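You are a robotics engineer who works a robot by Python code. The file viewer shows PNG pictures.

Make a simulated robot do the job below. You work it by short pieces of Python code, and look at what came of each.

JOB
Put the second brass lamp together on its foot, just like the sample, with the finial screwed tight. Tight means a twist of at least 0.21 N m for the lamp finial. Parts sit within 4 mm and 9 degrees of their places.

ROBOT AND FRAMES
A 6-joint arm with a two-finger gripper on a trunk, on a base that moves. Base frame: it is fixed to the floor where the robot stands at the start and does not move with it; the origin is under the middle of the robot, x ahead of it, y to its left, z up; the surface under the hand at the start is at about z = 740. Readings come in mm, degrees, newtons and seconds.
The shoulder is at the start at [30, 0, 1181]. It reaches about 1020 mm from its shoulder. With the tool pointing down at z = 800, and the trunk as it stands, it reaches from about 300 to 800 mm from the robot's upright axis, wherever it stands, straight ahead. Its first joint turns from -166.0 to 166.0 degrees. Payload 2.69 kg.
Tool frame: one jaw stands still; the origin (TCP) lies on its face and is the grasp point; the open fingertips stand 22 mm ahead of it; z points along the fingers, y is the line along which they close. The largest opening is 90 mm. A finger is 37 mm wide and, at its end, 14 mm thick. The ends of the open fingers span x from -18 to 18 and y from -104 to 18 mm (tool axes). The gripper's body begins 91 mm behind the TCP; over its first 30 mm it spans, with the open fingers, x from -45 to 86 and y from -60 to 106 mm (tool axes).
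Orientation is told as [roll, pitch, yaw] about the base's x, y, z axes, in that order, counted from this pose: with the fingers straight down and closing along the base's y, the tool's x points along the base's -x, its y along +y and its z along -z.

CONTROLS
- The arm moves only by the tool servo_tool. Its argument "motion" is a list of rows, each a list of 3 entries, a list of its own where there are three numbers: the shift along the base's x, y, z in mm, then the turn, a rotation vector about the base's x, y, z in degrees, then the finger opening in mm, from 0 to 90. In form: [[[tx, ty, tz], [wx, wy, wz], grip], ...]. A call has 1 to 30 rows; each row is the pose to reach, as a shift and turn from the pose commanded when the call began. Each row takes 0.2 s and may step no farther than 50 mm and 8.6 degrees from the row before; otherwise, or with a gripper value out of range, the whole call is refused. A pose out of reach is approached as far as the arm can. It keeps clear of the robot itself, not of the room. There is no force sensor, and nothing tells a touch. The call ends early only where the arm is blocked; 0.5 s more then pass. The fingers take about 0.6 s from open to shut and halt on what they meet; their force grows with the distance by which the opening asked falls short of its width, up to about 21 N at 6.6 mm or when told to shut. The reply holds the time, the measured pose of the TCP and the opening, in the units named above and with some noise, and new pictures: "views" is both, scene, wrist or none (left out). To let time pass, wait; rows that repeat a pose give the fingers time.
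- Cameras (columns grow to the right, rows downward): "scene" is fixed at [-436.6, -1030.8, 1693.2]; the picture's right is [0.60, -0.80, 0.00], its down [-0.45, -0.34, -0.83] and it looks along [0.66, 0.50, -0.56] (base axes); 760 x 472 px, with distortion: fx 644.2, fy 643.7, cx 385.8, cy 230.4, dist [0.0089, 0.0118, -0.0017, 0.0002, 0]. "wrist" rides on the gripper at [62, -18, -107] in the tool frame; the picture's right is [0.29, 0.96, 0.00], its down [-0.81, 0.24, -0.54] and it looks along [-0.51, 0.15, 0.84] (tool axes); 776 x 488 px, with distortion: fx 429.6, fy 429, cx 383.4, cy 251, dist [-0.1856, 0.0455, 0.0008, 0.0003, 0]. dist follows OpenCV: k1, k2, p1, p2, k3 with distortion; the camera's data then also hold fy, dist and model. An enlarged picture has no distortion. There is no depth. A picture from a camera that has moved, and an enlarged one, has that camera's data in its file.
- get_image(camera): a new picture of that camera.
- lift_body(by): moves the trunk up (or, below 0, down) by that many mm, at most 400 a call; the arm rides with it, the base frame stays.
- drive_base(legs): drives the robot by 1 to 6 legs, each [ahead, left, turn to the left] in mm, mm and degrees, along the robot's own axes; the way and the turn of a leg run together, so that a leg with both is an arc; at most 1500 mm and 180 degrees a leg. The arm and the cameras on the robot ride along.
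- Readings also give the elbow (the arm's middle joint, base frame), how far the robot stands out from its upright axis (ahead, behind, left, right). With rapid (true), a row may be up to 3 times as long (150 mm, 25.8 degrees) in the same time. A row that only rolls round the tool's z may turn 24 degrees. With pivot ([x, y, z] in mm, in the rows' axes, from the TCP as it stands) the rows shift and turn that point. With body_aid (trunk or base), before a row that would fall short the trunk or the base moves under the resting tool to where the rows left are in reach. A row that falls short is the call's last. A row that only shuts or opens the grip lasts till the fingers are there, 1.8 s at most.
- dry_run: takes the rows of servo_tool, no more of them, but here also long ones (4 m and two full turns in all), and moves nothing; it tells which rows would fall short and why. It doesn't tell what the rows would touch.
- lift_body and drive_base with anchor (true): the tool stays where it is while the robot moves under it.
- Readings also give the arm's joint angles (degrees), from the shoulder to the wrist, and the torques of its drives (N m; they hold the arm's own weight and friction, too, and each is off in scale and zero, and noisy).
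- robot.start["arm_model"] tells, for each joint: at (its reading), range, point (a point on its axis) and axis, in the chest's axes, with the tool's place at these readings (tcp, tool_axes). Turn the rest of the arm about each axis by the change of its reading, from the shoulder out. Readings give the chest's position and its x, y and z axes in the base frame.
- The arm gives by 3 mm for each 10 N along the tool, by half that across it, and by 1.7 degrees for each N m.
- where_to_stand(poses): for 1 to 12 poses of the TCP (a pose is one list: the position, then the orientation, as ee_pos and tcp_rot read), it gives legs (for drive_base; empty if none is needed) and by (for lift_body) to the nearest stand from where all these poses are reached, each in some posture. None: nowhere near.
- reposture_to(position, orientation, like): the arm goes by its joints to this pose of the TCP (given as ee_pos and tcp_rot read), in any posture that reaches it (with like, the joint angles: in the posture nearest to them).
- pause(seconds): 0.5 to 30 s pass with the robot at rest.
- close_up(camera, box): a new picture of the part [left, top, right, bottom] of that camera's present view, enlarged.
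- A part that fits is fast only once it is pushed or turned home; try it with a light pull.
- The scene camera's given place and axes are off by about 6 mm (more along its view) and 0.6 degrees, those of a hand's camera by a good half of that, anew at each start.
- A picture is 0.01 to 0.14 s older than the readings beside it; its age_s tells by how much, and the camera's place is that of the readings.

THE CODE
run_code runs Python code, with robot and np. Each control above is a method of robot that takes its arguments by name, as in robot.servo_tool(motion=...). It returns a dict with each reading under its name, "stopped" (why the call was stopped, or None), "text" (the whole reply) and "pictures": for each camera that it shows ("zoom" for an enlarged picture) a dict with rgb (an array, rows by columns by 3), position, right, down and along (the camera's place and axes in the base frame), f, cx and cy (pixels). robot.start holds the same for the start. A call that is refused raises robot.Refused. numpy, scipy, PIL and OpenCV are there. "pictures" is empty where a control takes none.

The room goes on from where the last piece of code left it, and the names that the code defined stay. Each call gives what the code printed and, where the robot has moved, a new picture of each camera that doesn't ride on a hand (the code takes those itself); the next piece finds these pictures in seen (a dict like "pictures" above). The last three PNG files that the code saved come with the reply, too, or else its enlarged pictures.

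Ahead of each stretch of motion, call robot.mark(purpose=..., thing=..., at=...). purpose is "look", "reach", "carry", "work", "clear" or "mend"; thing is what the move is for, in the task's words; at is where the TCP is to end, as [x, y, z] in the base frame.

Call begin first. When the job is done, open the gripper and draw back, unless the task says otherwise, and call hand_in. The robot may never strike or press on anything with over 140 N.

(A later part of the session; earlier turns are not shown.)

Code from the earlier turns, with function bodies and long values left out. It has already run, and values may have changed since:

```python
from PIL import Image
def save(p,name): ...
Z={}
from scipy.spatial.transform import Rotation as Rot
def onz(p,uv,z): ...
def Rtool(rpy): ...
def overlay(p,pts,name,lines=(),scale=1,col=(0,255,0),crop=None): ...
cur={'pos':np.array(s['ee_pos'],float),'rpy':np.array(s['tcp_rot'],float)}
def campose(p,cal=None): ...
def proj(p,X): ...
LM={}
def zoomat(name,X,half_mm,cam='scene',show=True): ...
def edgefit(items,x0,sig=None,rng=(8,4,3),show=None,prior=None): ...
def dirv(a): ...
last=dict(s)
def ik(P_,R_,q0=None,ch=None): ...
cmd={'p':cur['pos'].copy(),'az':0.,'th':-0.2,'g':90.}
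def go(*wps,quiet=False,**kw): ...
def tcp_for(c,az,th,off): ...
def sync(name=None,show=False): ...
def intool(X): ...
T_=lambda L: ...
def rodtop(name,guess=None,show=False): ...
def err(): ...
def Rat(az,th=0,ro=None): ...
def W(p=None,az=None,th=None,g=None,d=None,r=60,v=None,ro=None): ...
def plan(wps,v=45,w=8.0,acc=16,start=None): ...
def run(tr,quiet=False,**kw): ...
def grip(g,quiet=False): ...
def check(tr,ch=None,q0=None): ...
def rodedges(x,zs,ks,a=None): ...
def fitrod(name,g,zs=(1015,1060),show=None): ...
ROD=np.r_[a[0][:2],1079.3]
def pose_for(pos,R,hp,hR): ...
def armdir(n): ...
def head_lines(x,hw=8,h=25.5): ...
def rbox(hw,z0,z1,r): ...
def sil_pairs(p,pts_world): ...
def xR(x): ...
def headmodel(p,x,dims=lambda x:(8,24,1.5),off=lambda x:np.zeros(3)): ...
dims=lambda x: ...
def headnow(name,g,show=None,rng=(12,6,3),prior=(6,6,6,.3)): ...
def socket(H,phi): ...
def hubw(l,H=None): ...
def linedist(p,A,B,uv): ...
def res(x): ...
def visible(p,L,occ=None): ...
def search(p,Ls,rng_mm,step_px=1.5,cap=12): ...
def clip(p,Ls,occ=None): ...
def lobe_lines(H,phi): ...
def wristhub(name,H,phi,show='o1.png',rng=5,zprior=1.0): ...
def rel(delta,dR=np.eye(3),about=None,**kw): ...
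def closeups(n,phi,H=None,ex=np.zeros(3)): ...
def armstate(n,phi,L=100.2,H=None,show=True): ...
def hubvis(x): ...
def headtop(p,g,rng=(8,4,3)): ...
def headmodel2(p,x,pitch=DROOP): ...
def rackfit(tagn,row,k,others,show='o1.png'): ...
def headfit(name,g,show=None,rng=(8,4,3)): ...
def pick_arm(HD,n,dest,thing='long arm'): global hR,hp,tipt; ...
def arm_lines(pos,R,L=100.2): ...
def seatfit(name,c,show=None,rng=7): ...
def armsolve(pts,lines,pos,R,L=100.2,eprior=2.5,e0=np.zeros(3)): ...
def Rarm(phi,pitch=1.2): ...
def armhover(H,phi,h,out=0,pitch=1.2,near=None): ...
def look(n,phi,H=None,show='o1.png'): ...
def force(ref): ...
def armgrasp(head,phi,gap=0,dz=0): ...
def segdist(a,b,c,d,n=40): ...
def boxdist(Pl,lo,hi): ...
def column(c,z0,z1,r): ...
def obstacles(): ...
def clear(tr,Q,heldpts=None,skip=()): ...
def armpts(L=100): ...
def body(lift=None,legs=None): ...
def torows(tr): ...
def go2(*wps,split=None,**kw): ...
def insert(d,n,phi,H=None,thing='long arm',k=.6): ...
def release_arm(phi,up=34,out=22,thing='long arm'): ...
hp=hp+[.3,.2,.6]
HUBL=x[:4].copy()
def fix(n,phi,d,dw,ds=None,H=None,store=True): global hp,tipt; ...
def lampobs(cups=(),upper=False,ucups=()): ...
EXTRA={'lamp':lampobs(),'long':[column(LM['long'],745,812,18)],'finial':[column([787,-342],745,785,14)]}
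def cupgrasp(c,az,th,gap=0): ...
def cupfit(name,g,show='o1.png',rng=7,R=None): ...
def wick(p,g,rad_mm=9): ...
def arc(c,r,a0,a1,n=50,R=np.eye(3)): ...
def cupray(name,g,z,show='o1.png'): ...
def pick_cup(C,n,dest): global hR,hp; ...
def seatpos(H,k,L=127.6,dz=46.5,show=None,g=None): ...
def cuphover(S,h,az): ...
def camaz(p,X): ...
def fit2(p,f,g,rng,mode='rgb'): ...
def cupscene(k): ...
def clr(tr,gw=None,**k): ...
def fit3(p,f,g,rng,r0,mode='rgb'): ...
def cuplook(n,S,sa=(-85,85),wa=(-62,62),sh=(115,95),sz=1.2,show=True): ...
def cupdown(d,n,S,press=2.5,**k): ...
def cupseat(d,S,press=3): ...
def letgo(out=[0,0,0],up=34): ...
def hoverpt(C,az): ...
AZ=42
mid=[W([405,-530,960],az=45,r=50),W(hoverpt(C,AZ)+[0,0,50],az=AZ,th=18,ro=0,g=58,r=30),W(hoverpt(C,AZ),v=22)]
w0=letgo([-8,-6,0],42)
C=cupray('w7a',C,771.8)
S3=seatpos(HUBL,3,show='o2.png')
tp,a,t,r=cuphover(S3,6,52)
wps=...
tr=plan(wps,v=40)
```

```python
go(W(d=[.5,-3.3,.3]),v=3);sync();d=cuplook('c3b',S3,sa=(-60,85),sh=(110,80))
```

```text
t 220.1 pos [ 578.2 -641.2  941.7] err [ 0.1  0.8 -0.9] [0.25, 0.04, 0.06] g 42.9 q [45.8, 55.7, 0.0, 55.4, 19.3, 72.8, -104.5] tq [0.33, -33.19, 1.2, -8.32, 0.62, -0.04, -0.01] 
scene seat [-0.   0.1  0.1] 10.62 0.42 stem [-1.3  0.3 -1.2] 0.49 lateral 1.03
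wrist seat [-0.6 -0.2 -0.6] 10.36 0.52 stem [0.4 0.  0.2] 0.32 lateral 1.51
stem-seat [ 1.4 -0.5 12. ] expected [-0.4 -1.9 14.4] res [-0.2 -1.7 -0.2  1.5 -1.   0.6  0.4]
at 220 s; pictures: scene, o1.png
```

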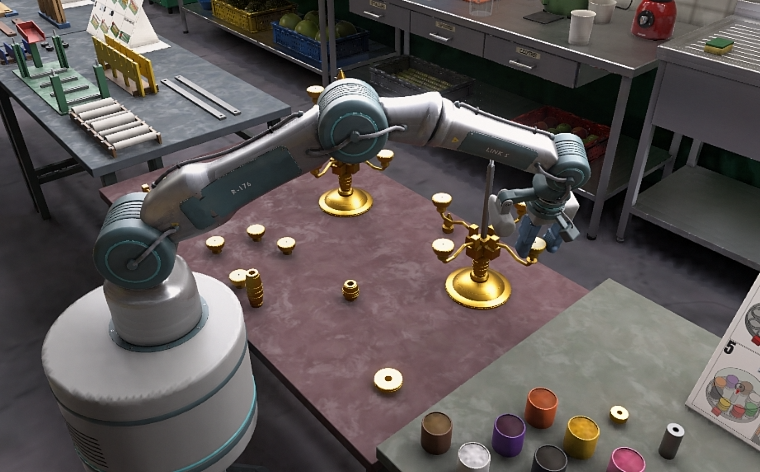

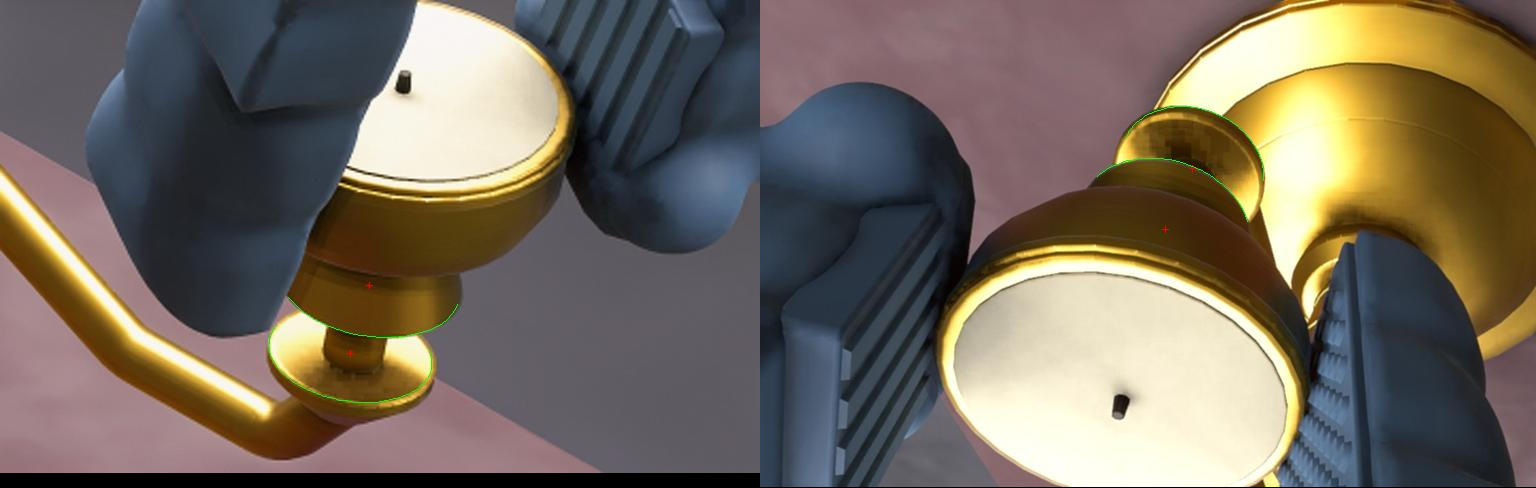

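```python
cupseat(np.array([.6,-.6,12.]),S3,press=3.5)
```

```text
t 221.0 pos [ 577.9 -642.5  934.2] err [ 0.4 -1.1 -1. ] [0.26, 0.19, 0.1] g 42.9 q [45.7, 56.0, 0.0, 55.6, 19.3, 72.3, -104.6] tq [0.04, -33.2, 1.19, -8.8, 0.83, -0.1, -0.05] 
force -0.014170018486890368
t 221.9 pos [ 578.4 -641.4  928.6] err [0.8 0.  1.5] [0.24, -0.05, -0.02] g 42.9 q [45.8, 56.4, 0.0, 56.1, 19.5, 71.5, -105.0] tq [-0.16, -31.19, 0.78, -7.49, 0.52, -0.02, -0.03] 
force 2.8341946740612207
at 222 s; pictures: scene, s1.png, w1z.png
```

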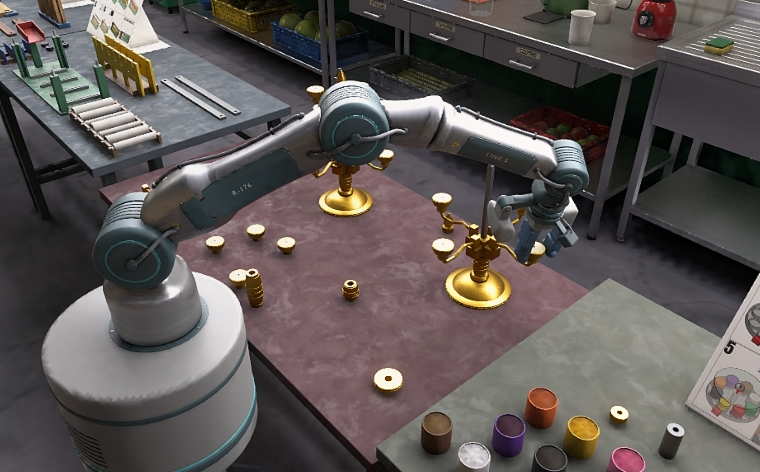

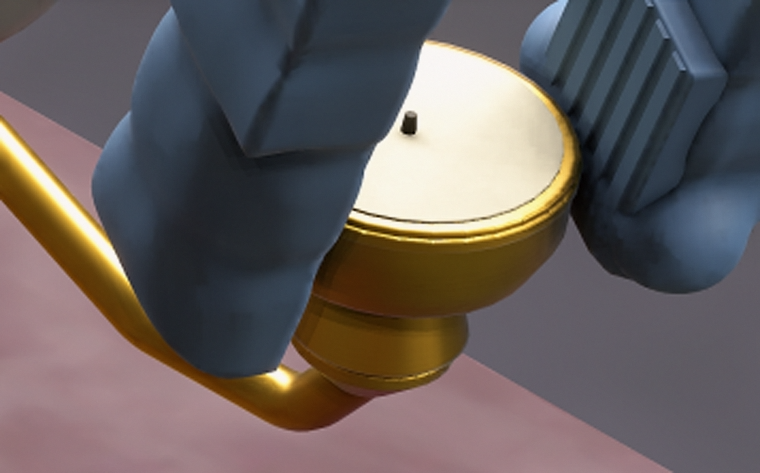

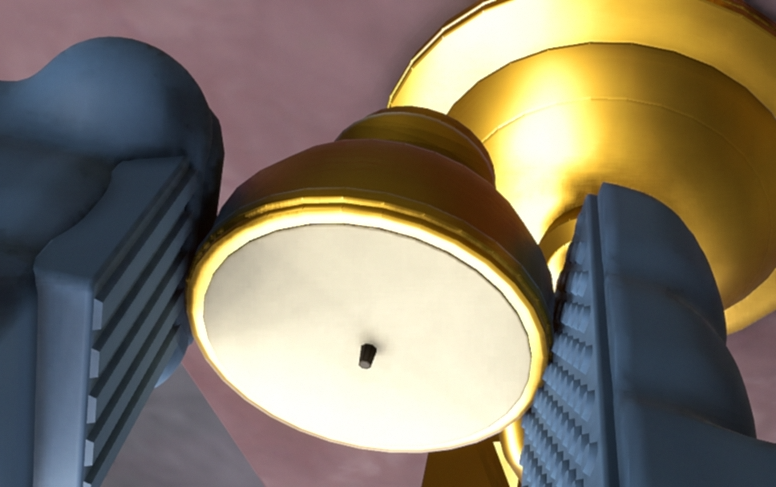

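```python
print(LM['long'])
def spgrasp(c,az,th,gap=0,h=50,x0=-2): return tcp_for([c[0],c[1],741+h],az,th,[x0,-19.2-gap,7.5])
L0=np.array([281.5,-154.,830])
for az in (90,105,120,135,150,165,-165,-150,-135,-120,-105,-90):
    best=None
    for q0 in ([0,30,0,130,0,40,0],[0,30,0,130,60,40,-150],[0,30,0,130,-60,40,150],[0,30,0,130,120,40,-150],[0,30,0,130,-120,40,150]):
        q,e=ik(spgrasp(L0,az,32),Rat(az,32,0),np.array(q0,float),None)
        if e<1 and q[5]>0: best=q;break
    print(az,best)
for az in (77,50,-13,-60,-103):
    for z in (1140,944):
        q,e=ik(np.array([*ROD[:2],z])-Rat(az,32)@[0,-19,0],Rat(az,32,0),np.array([30,40,0,80,0,60,-az-29.]),None);print(az,z,q,round(e,1))
print([(j['range']) for j in robot.start['arm_model']['joints']] if 'joints' in robot.start['arm_model'] else robot.start['arm_model'].keys())
zoomat('long_s',[281.5,-154,790],60)
```

```text
[ 281.5 -153.8  829.9]
90 [  23.3   36.5    0.   152.4   81.    29.3 -196.8]
105 [  20.6   36.4    0.   147.5   59.6   29.7 -186.3]
120 [  17.    36.9    0.   142.9   42.4   32.  -179.6]
135 [  12.8   37.5    0.   139.    29.1   34.9 -176.5]
150 [   8.1   38.2    0.   135.7   18.4   37.7 -176.1]
165 [   3.2   38.7    0.   133.3    9.3   39.8 -177.3]
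-165 [ -7.   39.3   0.  131.3  -6.8  41.4 178.2]
-150 [-12.1  39.2   0.  131.8 -14.8  40.8 176. ]
-135 [-17.2  38.8   0.  133.2 -23.4  39.3 174.3]
-120 [-22.1  38.3   0.  135.6 -33.1  37.1 173.9]
-105 [-26.8  37.6   0.  138.8 -44.6  34.6 175.5]
-90 [-31.   37.    0.  142.8 -58.9  32.3 179.7]
77 1140 [  39.7   51.2    0.    37.6   29.1  104.9 -112.7] 0.0
77 944 [  39.7   55.8    0.    58.8   28.4   82.1 -125.1] 0.0
50 1140 [ 40.1  37.7   0.   62.3  32.2  81.6 -95.6] 0.0
50 944 [  40.2   46.6    0.    77.1   36.7   62.  -109.7] 0.0
-13 1140 [ 31.3  22.7   0.   86.9  14.8  40.6 -27.2] 0.0
-13 944 [ 31.4  35.    0.   99.6  33.7  17.5 -48.5] 0.0
-60 1140 [ 21.7  27.4   0.   79.6 -25.6  49.7  50.8] 0.0
-60 944 [ 21.8  38.6   0.   92.7 -42.5  29.2  72.1] 0.0
-103 1140 [ 18.8  42.3   0.   54.1 -32.4  81.4  88.4] 0.0
-103 944 [ 18.8  50.    0.   70.4 -37.1  61.5 102.7] 0.0
dict_keys(['at', 'range', 'point', 'axis', 'slides', 'tcp', 'tool_axes'])
at 222 s; pictures: long_s.png
```

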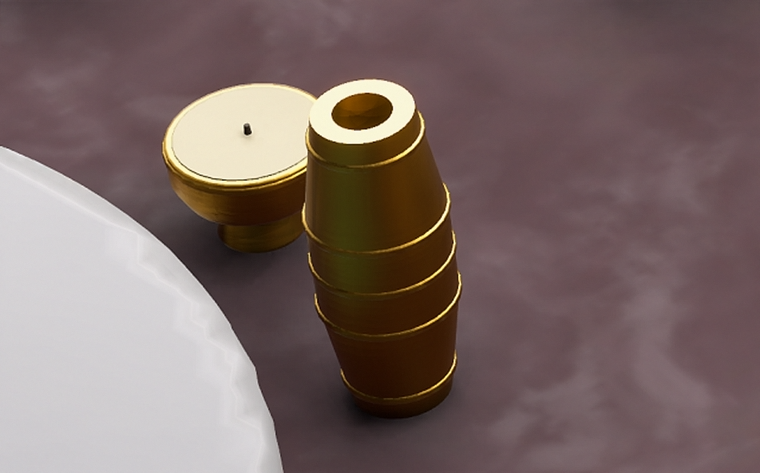

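```python
print(robot.start['arm_model']['range'],last['chest position'])
for th in (24,26,28):
  for az in (120,135,145,155,165):
    q,e=ik(spgrasp(L0,az,th,x0=-8),Rat(az,th,0),np.array([0,30,0,130,30,40,-170.]),None)
    q2,e=ik(spgrasp(L0,az,th,x0=-8)+[0,0,100],Rat(az,th,0),np.array([0,30,0,130,30,40,-170.]),None)
    print(th,az,q,q2)
```

```text
[[-164.0, 164.0], [-84.0, 118.0], [0.0, 0.0], [2.0, 147.0], [-164.0, 164.0], [-115.0, 115.0], [-172.0, 172.0]] [2.2, -184.0, 1071.3]
24 120 [  13.8   33.9    0.   146.2   45.9   23.8 -179.8] [  13.7   14.7    0.   146.7   27.4   39.1 -158.4]
24 135 [  10.4   34.4    0.   142.7   30.8   26.3 -176.1] [  10.4   16.5    0.   143.2   19.8   42.2 -162.8]
24 145 [   7.9   34.8    0.   140.7   22.7   28.  -175.4] [   7.9   17.5    0.   141.2   15.2   43.9 -166.1]
24 155 [   5.2   35.2    0.   139.    15.8   29.4 -175.7] [   5.2   18.4    0.   139.5   10.9   45.3 -169.6]
24 165 [   2.4   35.5    0.   137.7    9.5   30.7 -176.8] [   2.4   19.1    0.   138.1    6.7   46.4 -173.2]
26 120 [  14.8   34.7    0.   145.2   44.7   25.9 -179.7] [  14.8   15.8    0.   145.9   28.1   40.8 -160. ]
26 135 [  11.2   35.3    0.   141.6   30.2   28.5 -176.1] [  11.1   17.7    0.   142.2   20.3   43.9 -163.9]
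26 145 [   8.5   35.7    0.   139.5   22.4   30.3 -175.5] [   8.4   18.7    0.   140.2   15.5   45.7 -166.9]
26 155 [   5.6   36.1    0.   137.8   15.6   31.8 -175.9] [   5.6   19.6    0.   138.4   11.1   47.2 -170.1]
26 165 [   2.7   36.4    0.   136.3    9.4   33.  -176.9] [   2.6   20.3    0.   137.     6.9   48.3 -173.5]
28 120 [  15.8   35.6    0.   144.2   43.6   28.  -179.6] [  15.8   17.     0.   145.1   28.7   42.5 -161.4]
28 135 [  11.9   36.2    0.   140.4   29.6   30.7 -176.2] [  11.9   18.8    0.   141.3   20.7   45.7 -164.9]
28 145 [   9.    36.7    0.   138.3   22.    32.5 -175.7] [   9.    19.9    0.   139.1   15.9   47.6 -167.6]
28 155 [   6.    37.1    0.   136.5   15.3   34.1 -176. ] [   6.    20.8    0.   137.3   11.4   49.1 -170.7]
28 165 [   2.9   37.4    0.   135.     9.3   35.4 -177. ] [   2.9   21.6    0.   135.8    7.    50.3 -173.9]
at 222 s; pictures: none, as the robot has not moved
```

```python
for az in (135,145,155):
  for ro in (-4,-2,2,4):
    R_=Rat(az,28,ro);tp=np.array([*L0[:2],791])-R_@[-6,-19.2,7.5]
    q,e=ik(tp,R_,np.array([0,30,0,130,30,40,-170.]),None);print(az,ro,q)
A_=np.array(last['chest axes']).T;c_=np.array(last['chest position'])
for db in ([-100,0,0],[-140,0,0],[-140,60,0],[-180,60,0]):
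    ch=(c_+db,A_);print(db)
    for az in (70,90,110,130):
        q,e=ik(spgrasp(L0,az,28,x0=-6),Rat(az,28,0),np.array([0,30,0,130,30,40,-150.]),ch);print('  pick',az,q,round(e,1))
    for az in (50,20,-13):
        print('  put',az,[ (lambda r:(r[0],round(r[1],1)))(ik(np.array([*ROD[:2],z])-Rat(az,28)@[0,-19,0],Rat(az,28,0),np.array([30,40,0,80,0,60,-az-29.]),ch)) for z in (1145,944)])
```

```text
135 -4 [  14.    36.1    0.   141.9   36.    29.7 -185.8]
135 -2 [  12.8   36.1    0.   141.3   32.9   30.1 -181. ]
135 2 [  10.7   36.1    0.   140.1   26.9   31.3 -171.7]
135 4 [   9.6   36.2    0.   139.4   24.1   32.2 -167.4]
145 -4 [  11.2   36.6    0.   139.5   27.5   31.5 -184.4]
145 -2 [  10.    36.5    0.   139.1   24.8   31.9 -180. ]
145 2 [   7.8   36.5    0.   138.1   19.6   33.1 -171.5]
145 4 [   6.7   36.6    0.   137.5   17.2   33.8 -167.5]
155 -4 [   8.2   37.     0.   137.5   20.3   33.3 -184.1]
155 -2 [   7.1   36.9    0.   137.1   17.8   33.6 -180. ]
155 2 [   4.8   36.9    0.   136.4   13.1   34.5 -172.1]
155 4 [   3.7   36.9    0.   136.    10.9   35.2 -168.3]
[-100, 0, 0]
  pick 70 [  14.4   35.3    0.   145.2   96.5   27.9 -181.3] 0.0
  pick 90 [  14.9   36.4    0.   138.5   66.1   29.5 -170.1] 0.0
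  pick 110 [  13.2   38.1    0.   131.8   43.6   34.4 -164.8] 0.0
  pick 130 [  10.    39.9    0.   125.7   27.7   40.  -165.4] 0.0
  put 50 [(array([ 34. ,  63.2,   0. ,  11.6,  28.2, 100. , -77.8]), 2.9), (array([ 34. ,  59.5,   0. ,  50.1,  29.7,  70. , -94.4]), 0.0)]
  put 20 [(array([ 31.4,  43.8,   0. ,  49.3,  22.9,  70.1, -56.4]), 0.0), (array([ 31.5,  50.5,   0. ,  68.1,  29.9,  47.2, -69.6]), 0.0)]
  put -13 [(array([ 26.4,  38.6,   0. ,  58.7,   7.5,  55.5, -16.4]), 0.0), (array([ 26.4,  46.8,   0. ,  75.4,  12.1,  31. , -22.6]), 0.0)]
[-140, 0, 0]
  pick 70 [  12.7   36.3    0.   139.    88.4   27.6 -170.2] 0.0
  pick 90 [  13.4   38.     0.   132.1   60.2   31.5 -161.4] 0.0
  pick 110 [  12.    40.     0.   125.1   40.2   37.7 -159.2] 0.0
  pick 130 [   9.1   42.1    0.   118.8   25.9   44.  -162. ] 0.0
  put 50 [(array([ 32.4,  63.8,   0. ,  11.6,  28.3,  94.3, -76.7]), 23.3), (array([ 32.3,  69.2,   0. ,  30.4,  28.3,  77.9, -87.9]), 0.0)]
  put 20 [(array([ 29.8,  54. ,   0. ,  30. ,  21.4,  77.8, -51.2]), 0.0), (array([ 29.8,  56.3,   0. ,  56.4,  27.1,  51.6, -64.2]), 0.0)]
  put -13 [(array([ 24.9,  46.5,   0. ,  44.5,   6.3,  61.7, -13.8]), 0.0), (array([ 25. ,  52.2,   0. ,  64.7,   9.4,  35.9, -18.5]), 0.0)]
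[-140, 60, 0]
  pick 70 [  22.1   37.     0.   136.1   75.1   28.9 -165.7] 0.0
  pick 90 [  21.7   38.8    0.   129.1   50.6   34.1 -159.7] 0.0
  pick 110 [  19.6   40.9    0.   122.3   33.5   40.5 -159.9] 0.0
  pick 130 [  16.3   43.     0.   116.3   20.8   46.4 -164.2] 0.0
  put 50 [(array([ 36.2,  64.4,   0. ,  11.6,  28.8,  90.9, -80.2]), 43.9), (array([ 35.9,  78.4,   0. ,  11.6,  28. ,  84.8, -86.7]), 14.9)]
  put 20 [(array([ 33.8,  63.7,   0. ,  11.6,  22.3,  84.7, -51.6]), 12.6), (array([ 33.8,  63.5,   0. ,  42.1,  25.9,  59.7, -64.3]), 0.0)]
  put -13 [(array([ 29.2,  55.9,   0. ,  26.2,   7.9,  70.9, -17.3]), 0.0), (array([ 29.3,  57.1,   0. ,  54.9,  11.4,  41.5, -23.3]), 0.0)]
[-180, 60, 0]
  pick 70 [  19.9   38.6    0.   129.9   69.4   29.9 -156.6] 0.0
  pick 90 [  19.8   40.8    0.   122.6   47.3   36.7 -153.3] 0.0
  pick 110 [  18.    43.3    0.   115.4   31.8   44.  -155.7] 0.0
  pick 130 [  15.    45.7    0.   109.1   20.1   50.5 -161.5] 0.0
  put 50 [(array([ 34.5,  65.2,   0. ,  11.6,  28.8,  85.2, -79.2]), 63.7), (array([ 34.3,  78.8,   0. ,  11.6,  28.1,  79.1, -85.4]), 35.8)]
  put 20 [(array([ 32.1,  64.6,   0. ,  11.6,  22. ,  78.8, -50.4]), 32.8), (array([ 32.1,  78.4,   0. ,  11.6,  22.7,  72.4, -55.8]), 3.8)]
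  put -13 [(array([ 27.7,  64. ,   0. ,  11.6,   7. ,  73.4, -14.9]), 17.1), (array([ 27.8,  65.6,   0. ,  37.7,   9. ,  49.7, -19.2]), 0.0)]
at 222 s; pictures: none, as the robot has not moved
```

```python
EXTRA['lamp']=lampobs(cups=(0,1,2,3));EXTRA['cup3']=[column([306,-76],745,752,22.4)]
def spg(c,az=135,th=28,ro=3,gap=0,h=52,x0=-6): return np.array([c[0],c[1],741+h])-Rat(az,th,ro)@[x0,-19.2-gap,7.5]
hv=spg(L0,gap=6)+[0,0,72]
mid=[W([450,-590,985],az=78,th=20,r=70),W([350,-330,950],az=118,th=26,ro=2,g=52,r=100),W(hv+[0,0,40],az=135,th=28,ro=3,r=30),W(hv,v=20)]
Ry=Rat(cmd['az'],cmd['th'])[:,1]
tr=plan([W(d=3*Ry+[0,0,4],r=2,v=5),W(d=[-8,-6,42],r=18,v=22)]+mid+[W(hv-[0,0,72])],v=42);Q=clr(tr,52,skip=('long',));clear(tr[3:],Q[3:],skip=('long',));print(np.c_[tr[:,:4],Q[:,3:]].round())
```

```text
rows 22 err 0.0 min [  11.    16.7    0.    56.3   12.7   31.7 -169.7] max [  48.9   55.8    0.   141.3   24.8   74.7 -104.4] step [5.4 5.9 0.  7.6 2.4 5.3 9.1]
clearances under 40 mm: {('lamp', 'fingers'): (-23, 0), ('cup3', 'fingers'): (18, 21)}
clearances under 40 mm: {('lamp', 'fingers'): (27, 0), ('cup3', 'fingers'): (18, 18)}
[[ 575. -640.  932.   52.   57.   19.   71. -105.]
 [ 572. -642.  948.   52.   56.   19.   73. -104.]
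 [ 563. -643.  970.   53.   57.   19.   75. -105.]
 [ 531. -628.  977.   60.   64.   18.   74. -114.]
 [ 496. -611.  980.   68.   72.   18.   74. -123.]
 [ 465. -587.  981.   76.   79.   17.   73. -131.]
 [ 440. -556.  980.   83.   87.   16.   72. -138.]
 [ 423. -519.  975.   89.   94.   15.   70. -143.]
 [ 408. -481.  970.   95.  100.   15.   68. -147.]
 [ 394. -444.  965.  101.  106.   14.   67. -150.]
 [ 379. -406.  960.  106.  111.   13.   65. -153.]
 [ 364. -369.  954.  112.  117.   13.   63. -156.]
 [ 348. -332.  948.  117.  122.   13.   61. -157.]
 [ 331. -296.  940.  122.  127.   13.   59. -158.]
 [ 313. -260.  932.  126.  131.   13.   56. -159.]
 [ 295. -225.  923.  130.  136.   15.   53. -159.]
 [ 277. -192.  912.  133.  139.   16.   50. -160.]
 [ 270. -178.  892.  135.  141.   18.   46. -161.]
 [ 270. -178.  868.  135.  141.   19.   42. -163.]
 [ 270. -178.  834.  135.  141.   22.   37. -166.]
 [ 270. -178.  809.  135.  141.   24.   33. -169.]
 [ 270. -178.  798.  135.  140.   25.   32. -170.]]
at 222 s; pictures: none, as the robot has not moved
```

```python
w0=letgo([-8,-6,0],42);tr=plan(w0+mid,v=42)
robot.mark(purpose='reach',thing='long spacer',at=list(spg(L0)))
run(tr);sync('w1',True)
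zoomat('lw',[281.5,-154,815],40,'wrist');zoomat('ls',[281.5,-154,815],50)
```

```text
t 227.5 pos [ 271.9 -176.5  871.2] err [1.8 1.4 1.1] [0.08, 0.26, 0.15] g 51.9 q [11.3, 22.9, 0.0, 141.1, 18.7, 43.1, -162.7] tq [-0.72, -15.55, 0.6, -3.52, 0.08, 0.68, 0.11]
at 228 s; pictures: scene, w1.png, lw.png, ls.png
```

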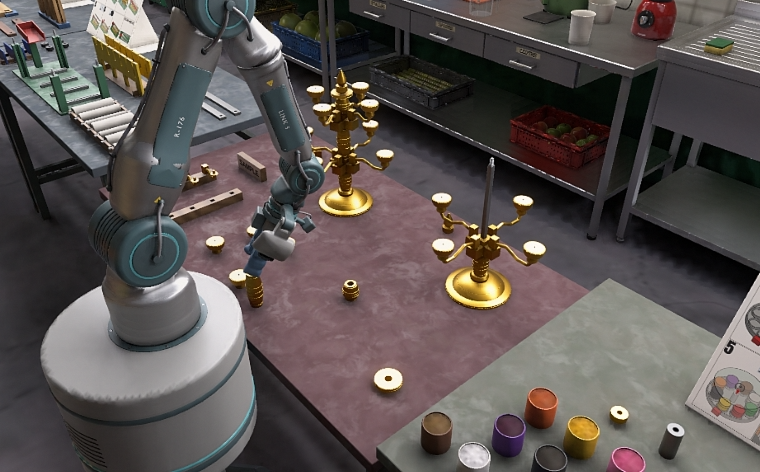

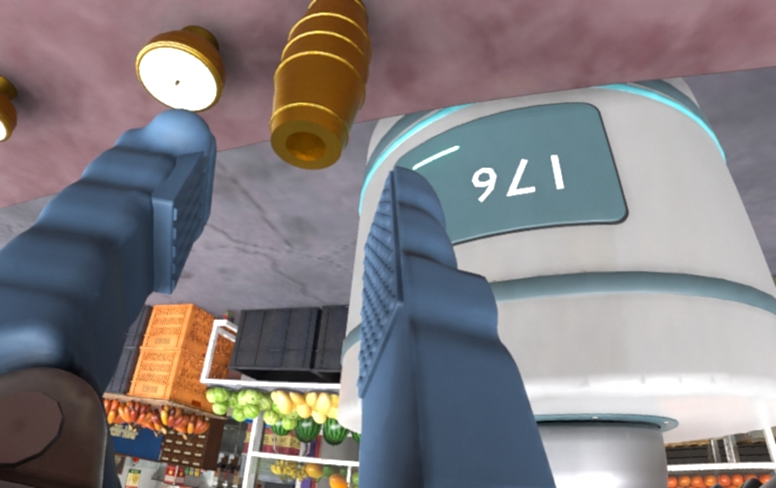

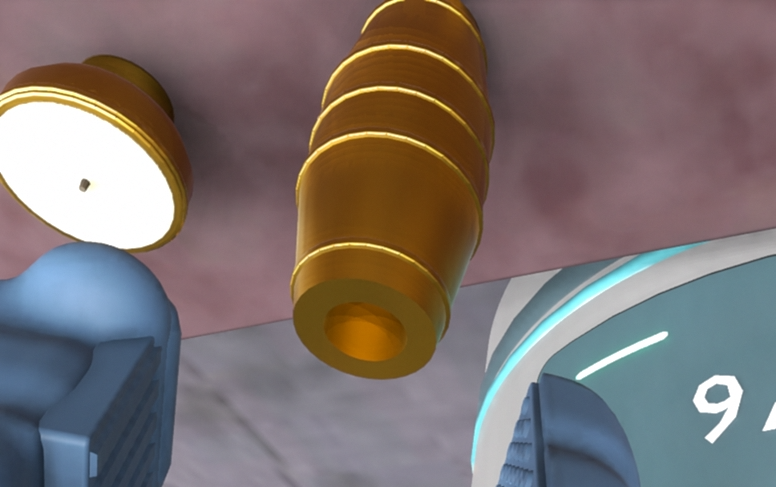

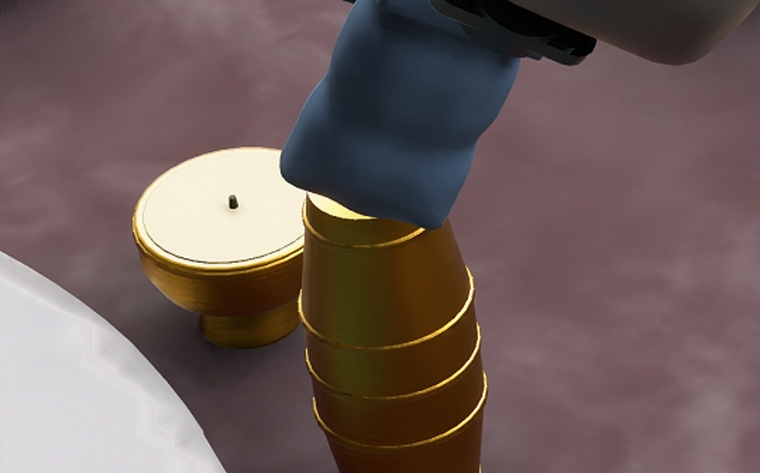

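```python
def spmodel(p,top,up=np.array([0,0,1.]),H=90,rings=((30,18.1),(45,18.1),(60,18.1),(9,14.6)),span=70,toprings=True):
    a=camaz(p,top);R=Rot.align_vectors([up],[[0,0,1]])[0].as_matrix()
    L=[arc(top,7.55,0,360,40,R),arc(top,13,a+90,a+270,30,R)] if toprings else []
    return L+[arc(top-h*up,r,a-span,a+span,30,R) for h,r in rings]
p=Z['lw'];f=lambda x:spmodel(p,np.array(x[:3]))
g=np.array([281.5,-154,831.]);e,sc=search(p,f(g),6);x,r=edgefit([(p,f,'rgb')],g+e,rng=(6,4,2),prior=[3,3,3]);print(x,r,intool(x));overlay(p,[x],'o1.png',f(x))
print(onz(p,proj(p,x)[0],831.))
```

```text
[ 283.2 -148.5  829.9] 0.5551439282363047 [  8.5 -30.   40.5]
[ 284.1 -149.5  831. ]
at 228 s; pictures: o1.png
```

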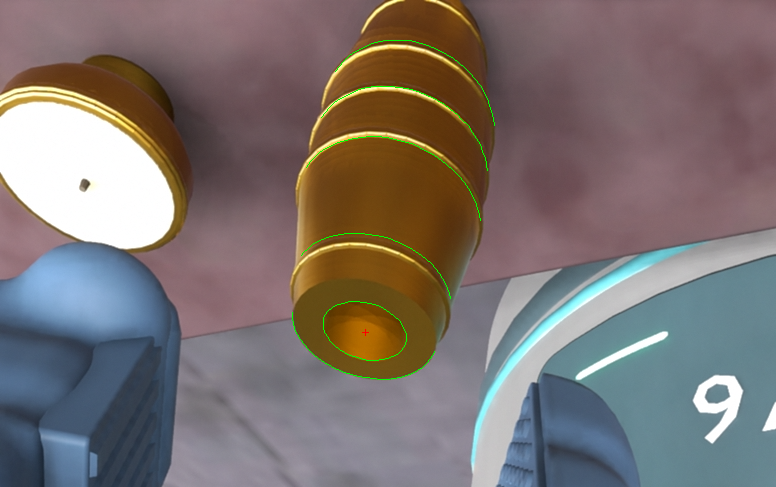

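```python
L1=np.array([283.6,-149.,830.5]);e=err()
go(W(spg(L1,gap=5)-e+[0,0,35],r=10),W(spg(L1,gap=4.5)-e+[0,0,8],r=4,v=12),W(spg(L1,gap=2.2)-e,v=8),v=20);sync('w1',True)
RINGS=((31.5,18.1),(45,18.1),(58.5,18.1),(7.2,14.4))
p=zoomat('lw',L1-[0,0,30],52,'wrist',show=False);f=lambda x:spmodel(p,np.array(x[:3]),rings=RINGS,span=60)
e_,sc=search(p,f(L1),4);x,r=edgefit([(p,f,'rgb')],L1+e_,rng=(5,3,2),prior=[3,3,2]);print(x,r,[intool(x-[0,0,h]) for h in (0,31.5,58.5)]);overlay(p,[x],'o1.png',f(x))
```

```text
t 229.1 pos [ 275.5 -171.2  796.7] err [ 2.5  0.3 -0.2] [-0.01, 0.38, 0.29] g 51.9 q [10.3, 35.8, 0.0, 139.8, 25.1, 32.4, -169.4] tq [0.55, -18.46, 0.9, -1.6, 0.09, 0.63, 0.06] 
[ 283.5 -149.4  828.9] 0.2731658453851681 [array([-24.3, -19.2, -24.9]), array([ -9.4, -21.1,   2.8]), array([  3.3, -22.6,  26.6])]
at 229 s; pictures: scene, w1.png, o1.png
```

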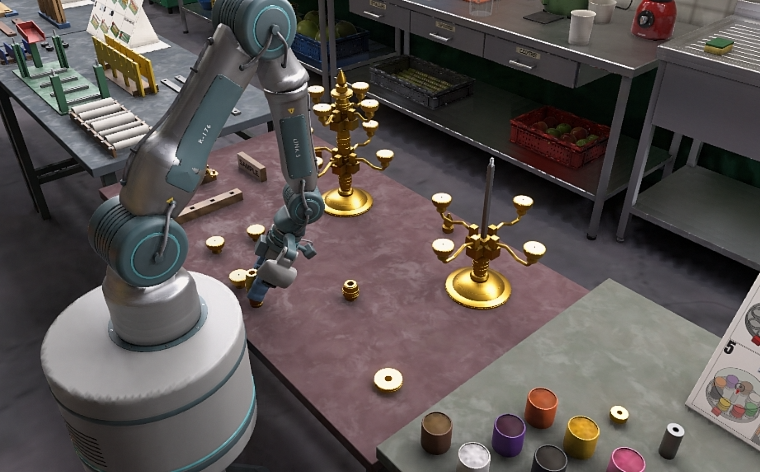

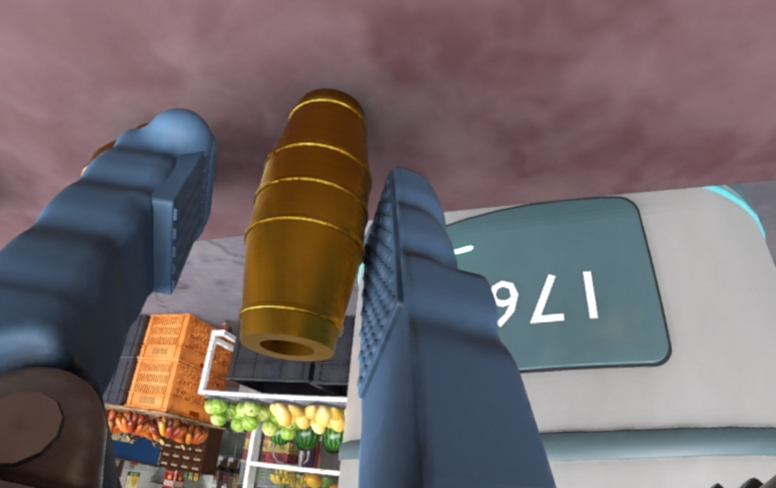

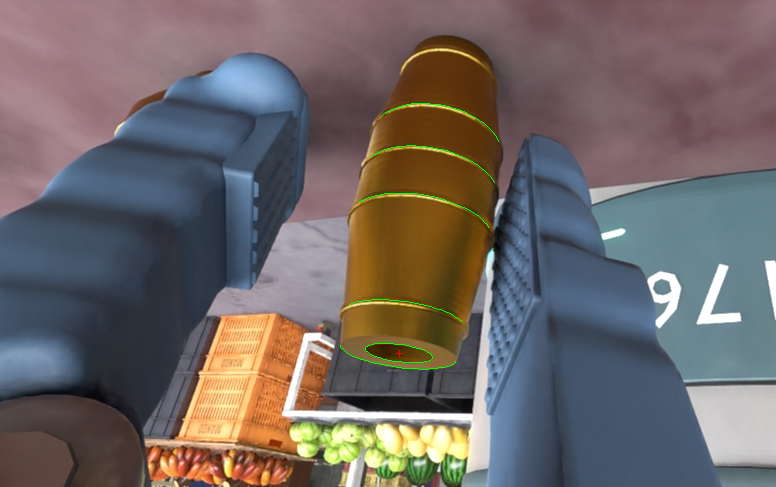

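```python
grip(0);sync()
def spfit(top0,up0,name='lw',show='o1.png',prior=[3,3,3,.05,.05],H=90,rings=RINGS,half=52,bot=None):
    p=zoomat(name,top0-H*.42*up0,half,'wrist',show=False)
    U=lambda x:(up0+[x[3]/50,x[4]/50,0])/np.linalg.norm(up0+[x[3]/50,x[4]/50,0])
    f=lambda x:spmodel(p,np.array(x[:3]),U(x),rings=rings,span=60)
    e_,sc=search(p,f(np.r_[top0,0,0]),3);x,r=edgefit([(p,f,'rgb')],np.r_[top0+e_,0,0],rng=(6,3,2),prior=[3,3,2,3,3]);u=U(x);Rt=Rtool(cur['rpy'])
    print('top',x[:3],'up',np.degrees(u[:2]),round(r,2),'tool top',intool(x[:3]),'tool bottom',intool(x[:3]-H*u),'axis',np.round(Rt.T@u,3))
    if show: overlay(p,[x[:3]],show,f(x))
    return x[:3],u
Rt=Rtool(cur['rpy']);u0=np.array([0,0,1.]);u0=u0-Rt[:,1]*(Rt[:,1]@u0);u0/=np.linalg.norm(u0)
top,u=spfit(T_([-24.3,-19.2,-24.9]),u0,rings=RINGS+((82.8,14.4),))
```

```text
t 229.9 pos [ 275.9 -171.8  796.2] err [ 2.9 -0.2 -0.7] [0.15, 0.35, 0.16] g 34.7 q [10.4, 35.7, 0.0, 139.7, 25.0, 32.5, -169.4] tq [-0.74, -17.96, 1.08, -1.03, -0.07, 0.76, 0.22] 
top [ 281.3 -150.5  828. ] up [-0.1  0.4] 0.5 tool top [-25.3 -17.1 -23.6] tool bottom [ 17.9 -21.7  55.3] axis [-0.5  0.1 -0.9]
at 230 s; pictures: scene, o1.png
```

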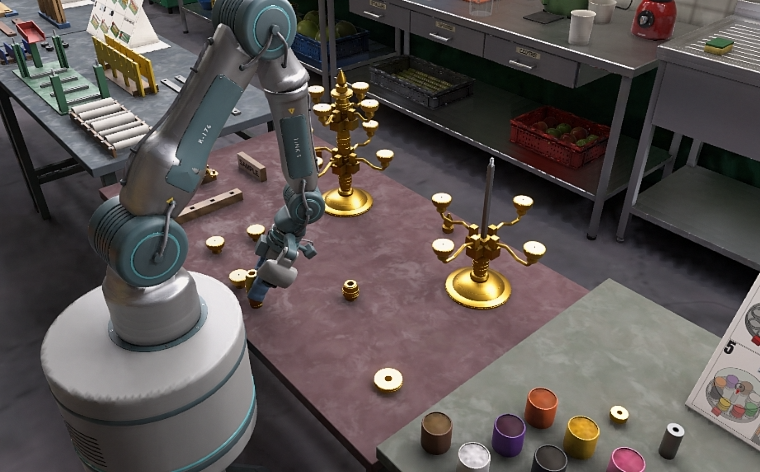

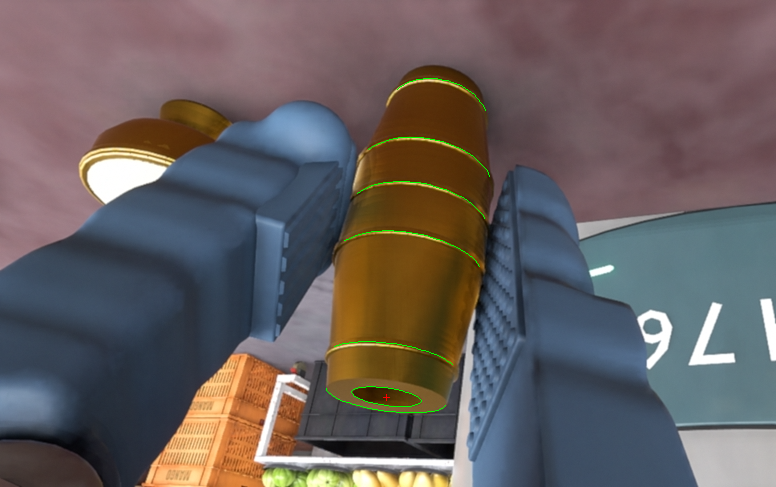

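```python
del EXTRA['long']
hp=np.array([17.9,-19.3,55.3]);AZ=68;TH=28.7
def over(z,az=AZ,th=TH,ro=0,c=None): return np.r_[(ROD if c is None else c)[:2],z]-Rat(az,th,ro)@hp
tp=over(1079.3+16)
wps=[W(d=[0,0,60],r=40,v=20),W([380,-290,1090],az=112,ro=0,th=TH,r=120),W(tp+[-40,36,16],az=AZ+3,r=40,v=32),W(tp,az=AZ,v=12)]
tr=plan(wps,v=38);Q=clr(tr,36);print(np.c_[tr[:,:4],Q[:,3:]].round())
t2=plan([W(over(885))],v=20,start=tr[-1]);Q2=check(t2,q0=Q[-1]);t2[:,5]=36;clear(t2,Q2)
print(rodtop('rt'))
```

```text
rows 24 err 0.0 min [  10.2   11.3    0.    42.7   16.8   33.5 -168.3] max [  40.1   46.9    0.   140.5   27.4   99.  -106. ] step [2.9 4.1 0.  6.8 1.8 6.  4.7]
clearances under 40 mm: {('cup3', 'fingers'): (30, 0)}
[[ 273. -172.  808.  135.  140.   24.   33. -168.]
 [ 273. -172.  827.  135.  140.   23.   36. -166.]
 [ 275. -174.  850.  135.  140.   21.   40. -164.]
 [ 283. -183.  878.  133.  139.   19.   45. -162.]
 [ 297. -198.  909.  130.  136.   18.   51. -159.]
 [ 311. -214.  940.  127.  133.   17.   57. -157.]
 [ 325. -229.  971.  124.  129.   17.   62. -155.]
 [ 340. -245. 1001.  121.  125.   17.   68. -153.]
 [ 355. -263. 1030.  117.  121.   17.   72. -151.]
 [ 372. -281. 1055.  114.  116.   18.   76. -149.]
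 [ 391. -302. 1076.  109.  111.   18.   80. -146.]
 [ 410. -323. 1094.  105.  105.   19.   82. -143.]
 [ 430. -345. 1109.  101.  100.   20.   85. -139.]
 [ 450. -368. 1120.   96.   95.   21.   86. -136.]
 [ 471. -390. 1129.   92.   89.   22.   88. -132.]
 [ 491. -413. 1138.   87.   83.   23.   89. -128.]
 [ 511. -435. 1147.   82.   77.   24.   91. -124.]
 [ 532. -458. 1155.   78.   70.   25.   92. -119.]
 [ 551. -479. 1162.   74.   64.   26.   94. -114.]
 [ 567. -495. 1164.   71.   58.   27.   95. -111.]
 [ 578. -506. 1162.   70.   53.   27.   96. -109.]
 [ 587. -514. 1158.   69.   50.   27.   97. -108.]
 [ 595. -521. 1155.   68.   46.   27.   98. -107.]
 [ 602. -527. 1152.   68.   43.   27.   99. -106.]]
rows 12 err 0.0 min [  40.1   46.4    0.    44.7   27.1   74.6 -118.8] max [  40.2   52.6    0.    64.5   28.2   97.4 -106.9] step [0.  1.1 0.  3.4 0.2 2.8 1.4]
clearances under 40 mm: {('rod', 'fingers'): (-6, 3), ('rod', 'body'): (25, 11), ('rod', 'box'): (9, 9), ('lamp', 'fingers'): (11, 11), ('rod', 'ring'): (39, 11)}
((array([ 624.1, -524.6, 1079.3]), np.float64(2.9922781537410024), 0.1977727035463845), {'position': array([ -436.6, -1030.8,  1693.2]), 'right': array([ 0.6, -0.8,  0. ]), 'down': array([-0.4, -0.3, -0.8]), 'along': array([ 0.7,  0.5, -0.6]), 'f': 9988.3, 'cx': -1265.3, 'cy': 1358.3, 'age_s': 0.06, 'rgb': array([[[ 44,  43,  49],
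        [ 50,  47,  54],
        [ 56,  52,  59],
        ...,
        [ 95,  60,  63],
        [102,  66,  70],
        [109,  72,  75]],

       [[ 38,  36,  41],
        [ 41,  39,  44],
        [ 49,  46,  52],
        ...,
        [ 89,  52,  54],
        [ 94,  57,  59],
        [ 99,  61,  63]],

       [[ 22,  21,  24],
        [ 27,  26,  29],
        [ 35,  34,  38],
        ...,
        [ 74,  35,  37],
        [ 77,  38,  39],
        [ 79,  39,  40]],

       ...,

       [[ 95,  91, 104],
        [ 96,  91, 104],
        [ 94,  90, 103],
        ...,
        [ 12,  12,  15],
        [ 13,  13,  16],
        [ 12,  12,  16]],

       [[ 94,  91, 104],
        [ 95,  91, 104],
        [ 94,  90, 103],
        ...,
        [ 12,  13,  16],
        [ 13,  13,  16],
        [ 12,  12,  15]],

       [[ 95,  91, 105],
        [ 95,  91, 105],
        [ 94,  90, 103],
        ...,
        [ 13,  13,  16],
        [ 12,  12,  15],
        [ 12,  12,  15]]], shape=(473, 760, 3), dtype=uint8), 'cam': 'scene', 'P': array([ 275.9, -171.8,  796.2]), 'Rt': array([[ 0.6, -0.7, -0.4],
       [-0.6, -0.7,  0.3],
       [-0.5,  0.1, -0.9]]), 'pos0': array([ -436.6, -1030.8,  1693.2]), 'R0': array([[ 0.6, -0.4,  0.7],
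       [-0.8, -0.3,  0.5],
       [-0. , -0.8, -0.6]])})
at 230 s; pictures: 704_zoom.png
```

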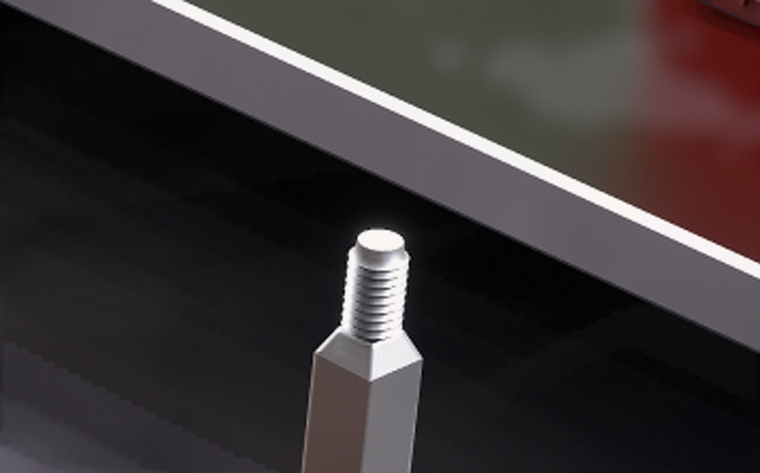

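```python
robot.mark(purpose='carry',thing='long spacer',at=list(over(885)))
run(tr);sync('w1',True)
Rt=Rtool(cur['rpy']);u0=Rt@np.array([-.48,0.02,-.877]);u0/=np.linalg.norm(u0)
top,u=spfit(T_([-25.3,-18.5,-23.6]),u0,rings=RINGS+((82.8,14.4),))
zoomat('ls',[*ROD[:2],1120],62)
```

```text
t 235.9 pos [ 603.4 -528.7 1152.6] err [ 1.4 -1.3  0.2] [0.22, 0.31, 0.14] g 34.3 q [40.3, 46.1, 0.0, 43.7, 27.6, 99.1, -106.4] tq [-0.32, -33.25, 1.0, -9.35, 1.59, 0.25, -0.03] 
top [ 625.4 -525.  1184.4] up [ 0.6 -0.4] 0.74 tool top [-25.4 -18.8 -22.4] tool bottom [ 17.7 -18.3  56.6] axis [-0.5 -0.  -0.9]
at 236 s; pictures: scene, w1.png, o1.png, ls.png
```

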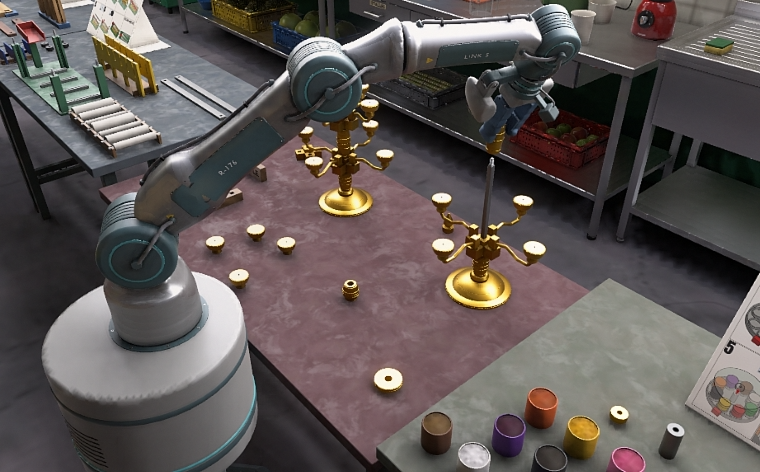

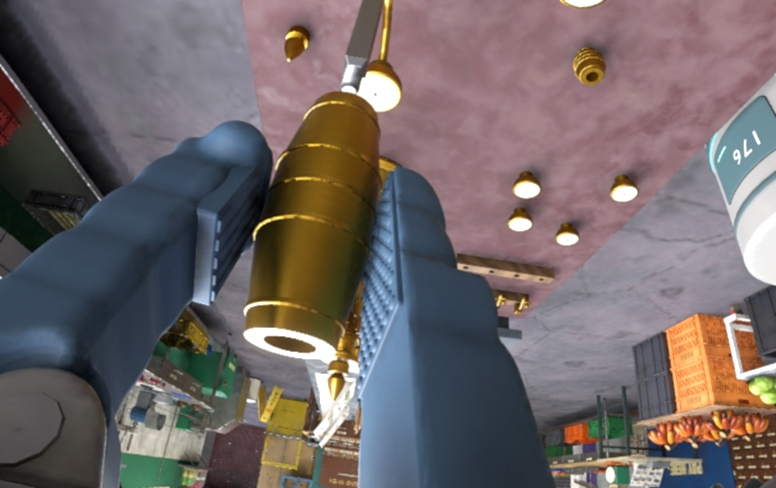

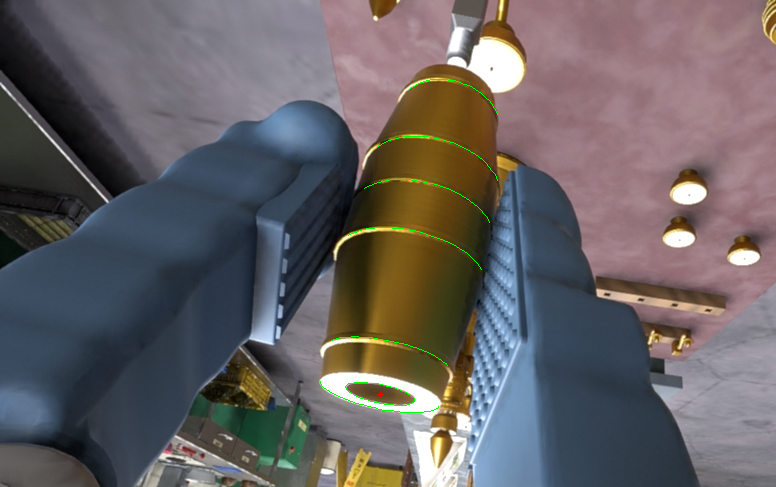

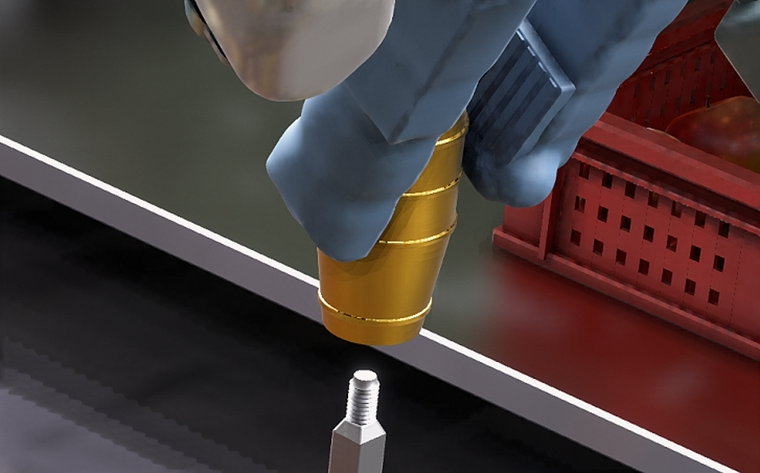

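```python
RYAW=-12.7
def rodlines(p,c,z0=1015,z1=1059):
    a=camaz(p,np.r_[c[:2],1040]);cs=[np.r_[c[:2],0]+7.07*dirv(RYAW+45+90*k) for k in range(4)];far=np.argmin([(q-np.r_[c[:2],0])@dirv(a) for q in cs])
    u=dirv(a+90);lat=[q@u for q in cs];keep={int(np.argmin(lat)),int(np.argmax(lat))}
    return [np.array([cs[k]+[0,0,z] for z in np.linspace(z0,z1,25)]) for k in keep]
def overrod(n,B,rb=13,span=(75,62),zr=(1020,1059),half=38,show=True,cams=('scene','wrist'),zc=None):
    A=[];bb=[];ims=[];R_=np.r_[ROD[:2],1079.3]
    for cam,sp in zip(('scene','wrist'),span):
        if cam not in cams: continue
        p=zoomat(cam[0]+n,np.r_[ROD[:2],zc or (B[2]+zr[0])/2+4],half,cam,show=False);a=camaz(p,B);u=dirv(a+90)
        f=lambda x:rodlines(p,R_+x[0]*u,*zr);xs=np.arange(-6,6.01,1.)
        e,sc=search(p,f([0]),5);x,r1=edgefit([(p,f,'rgb')],[e@u],rng=(5,3,2),prior=[5])
        fb=lambda x:[arc(x,rb,a-sp,a+sp,50)];b,r2,_=fit2(p,fb,B,4);o,_=campose(p)
        b2=onz(p,proj(p,b)[0],B[2]);lat=(b-R_)@u-x[0];print(cam,'rod lateral',round(x[0],2),round(r1,2),'part',b-B,round(r2,2),'offset',round(lat,2),'along',round(a+90))
        A.append(u[:2]/.3);bb.append(lat/.3);overlay(p,[b],'_t.jpg',f(x)+fb(b));ims.append(Image.open('_t.jpg').copy())
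    A+=[np.array([1/3,0]),np.array([0,1/3])];bb+=list((B-R_)[:2]/3);d=np.linalg.lstsq(np.array(A),np.array(bb),rcond=None)[0];print('part-rod',d,'expected',B-R_)
    if show:
        im=Image.new('RGB',(sum(i.width for i in ims),488));x=0
        for i in ims: im.paste(i,(x,0));x+=i.width
        im.save('o1.png')
    return d
B=top-90*u;hp=intool(B);d=overrod('l1',B,half=46)
```

```text
scene rod lateral 0.19 0.5 part [ 0.3 -0.1  0.3] 0.22 offset 0.08 along -64
wrist rod lateral 2.24 0.78 part [ 1.  -0.4 -0.4] 0.01 offset -0.89 along -21
part-rod [-1.2 -0.6] expected [ 0.4  0.1 15.1]
at 236 s; pictures: o1.png
```

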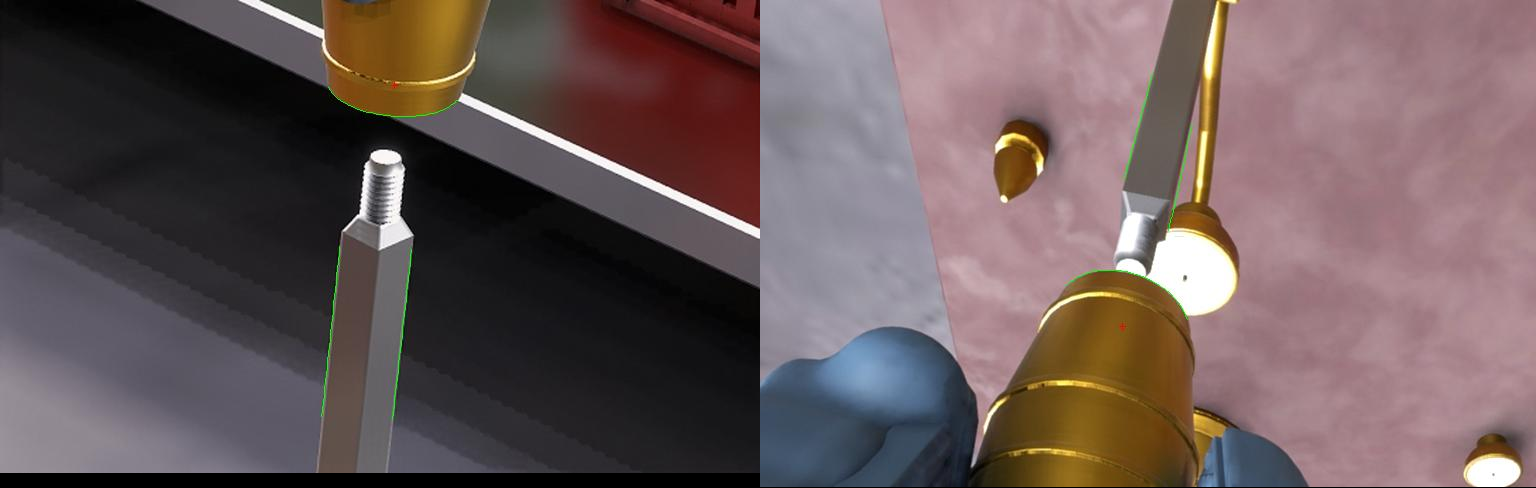

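```python
ref=np.array(last['joint torques']);dR=Rot.from_rotvec(np.radians([-.25,-.35,0])).as_matrix()
w=rel(np.array([1.1,.8,-10]),dR,about=hp,r=4)
go(w,W(d=[0,0,-32]),v=7);print(np.array(last['joint torques'])-ref,force(ref[1]));sync()
B=T_(hp);print(B);d=overrod('l2',B,zr=(990,1035),half=46)
```

```text
t 237.7 pos [ 603.5 -527.5 1110.1] err [ 0.7 -1.2 -0.2] [0.33, 0.04, 0.12] g 34.3 q [40.3, 45.2, 0.0, 52.1, 27.5, 92.1, -110.1] tq [0.21, -33.45, 0.99, -9.47, 1.58, 0.54, 0.04] 
[ 0.5 -0.2 -0.  -0.1 -0.   0.3  0.1] -0.3014653914254399
[ 625.1 -523.4 1052.1]
scene rod lateral 0.34 0.8 part [-0.2 -0.2 -0.4] 0.22 offset -0.76 along -64
wrist rod lateral 2.31 0.97 part [ 0.9 -0.4 -0.4] 0.22 offset -0.82 along -22
part-rod [-0.6  0.6] expected [  1.    1.1 -27.2]
at 238 s; pictures: scene, o1.png
```

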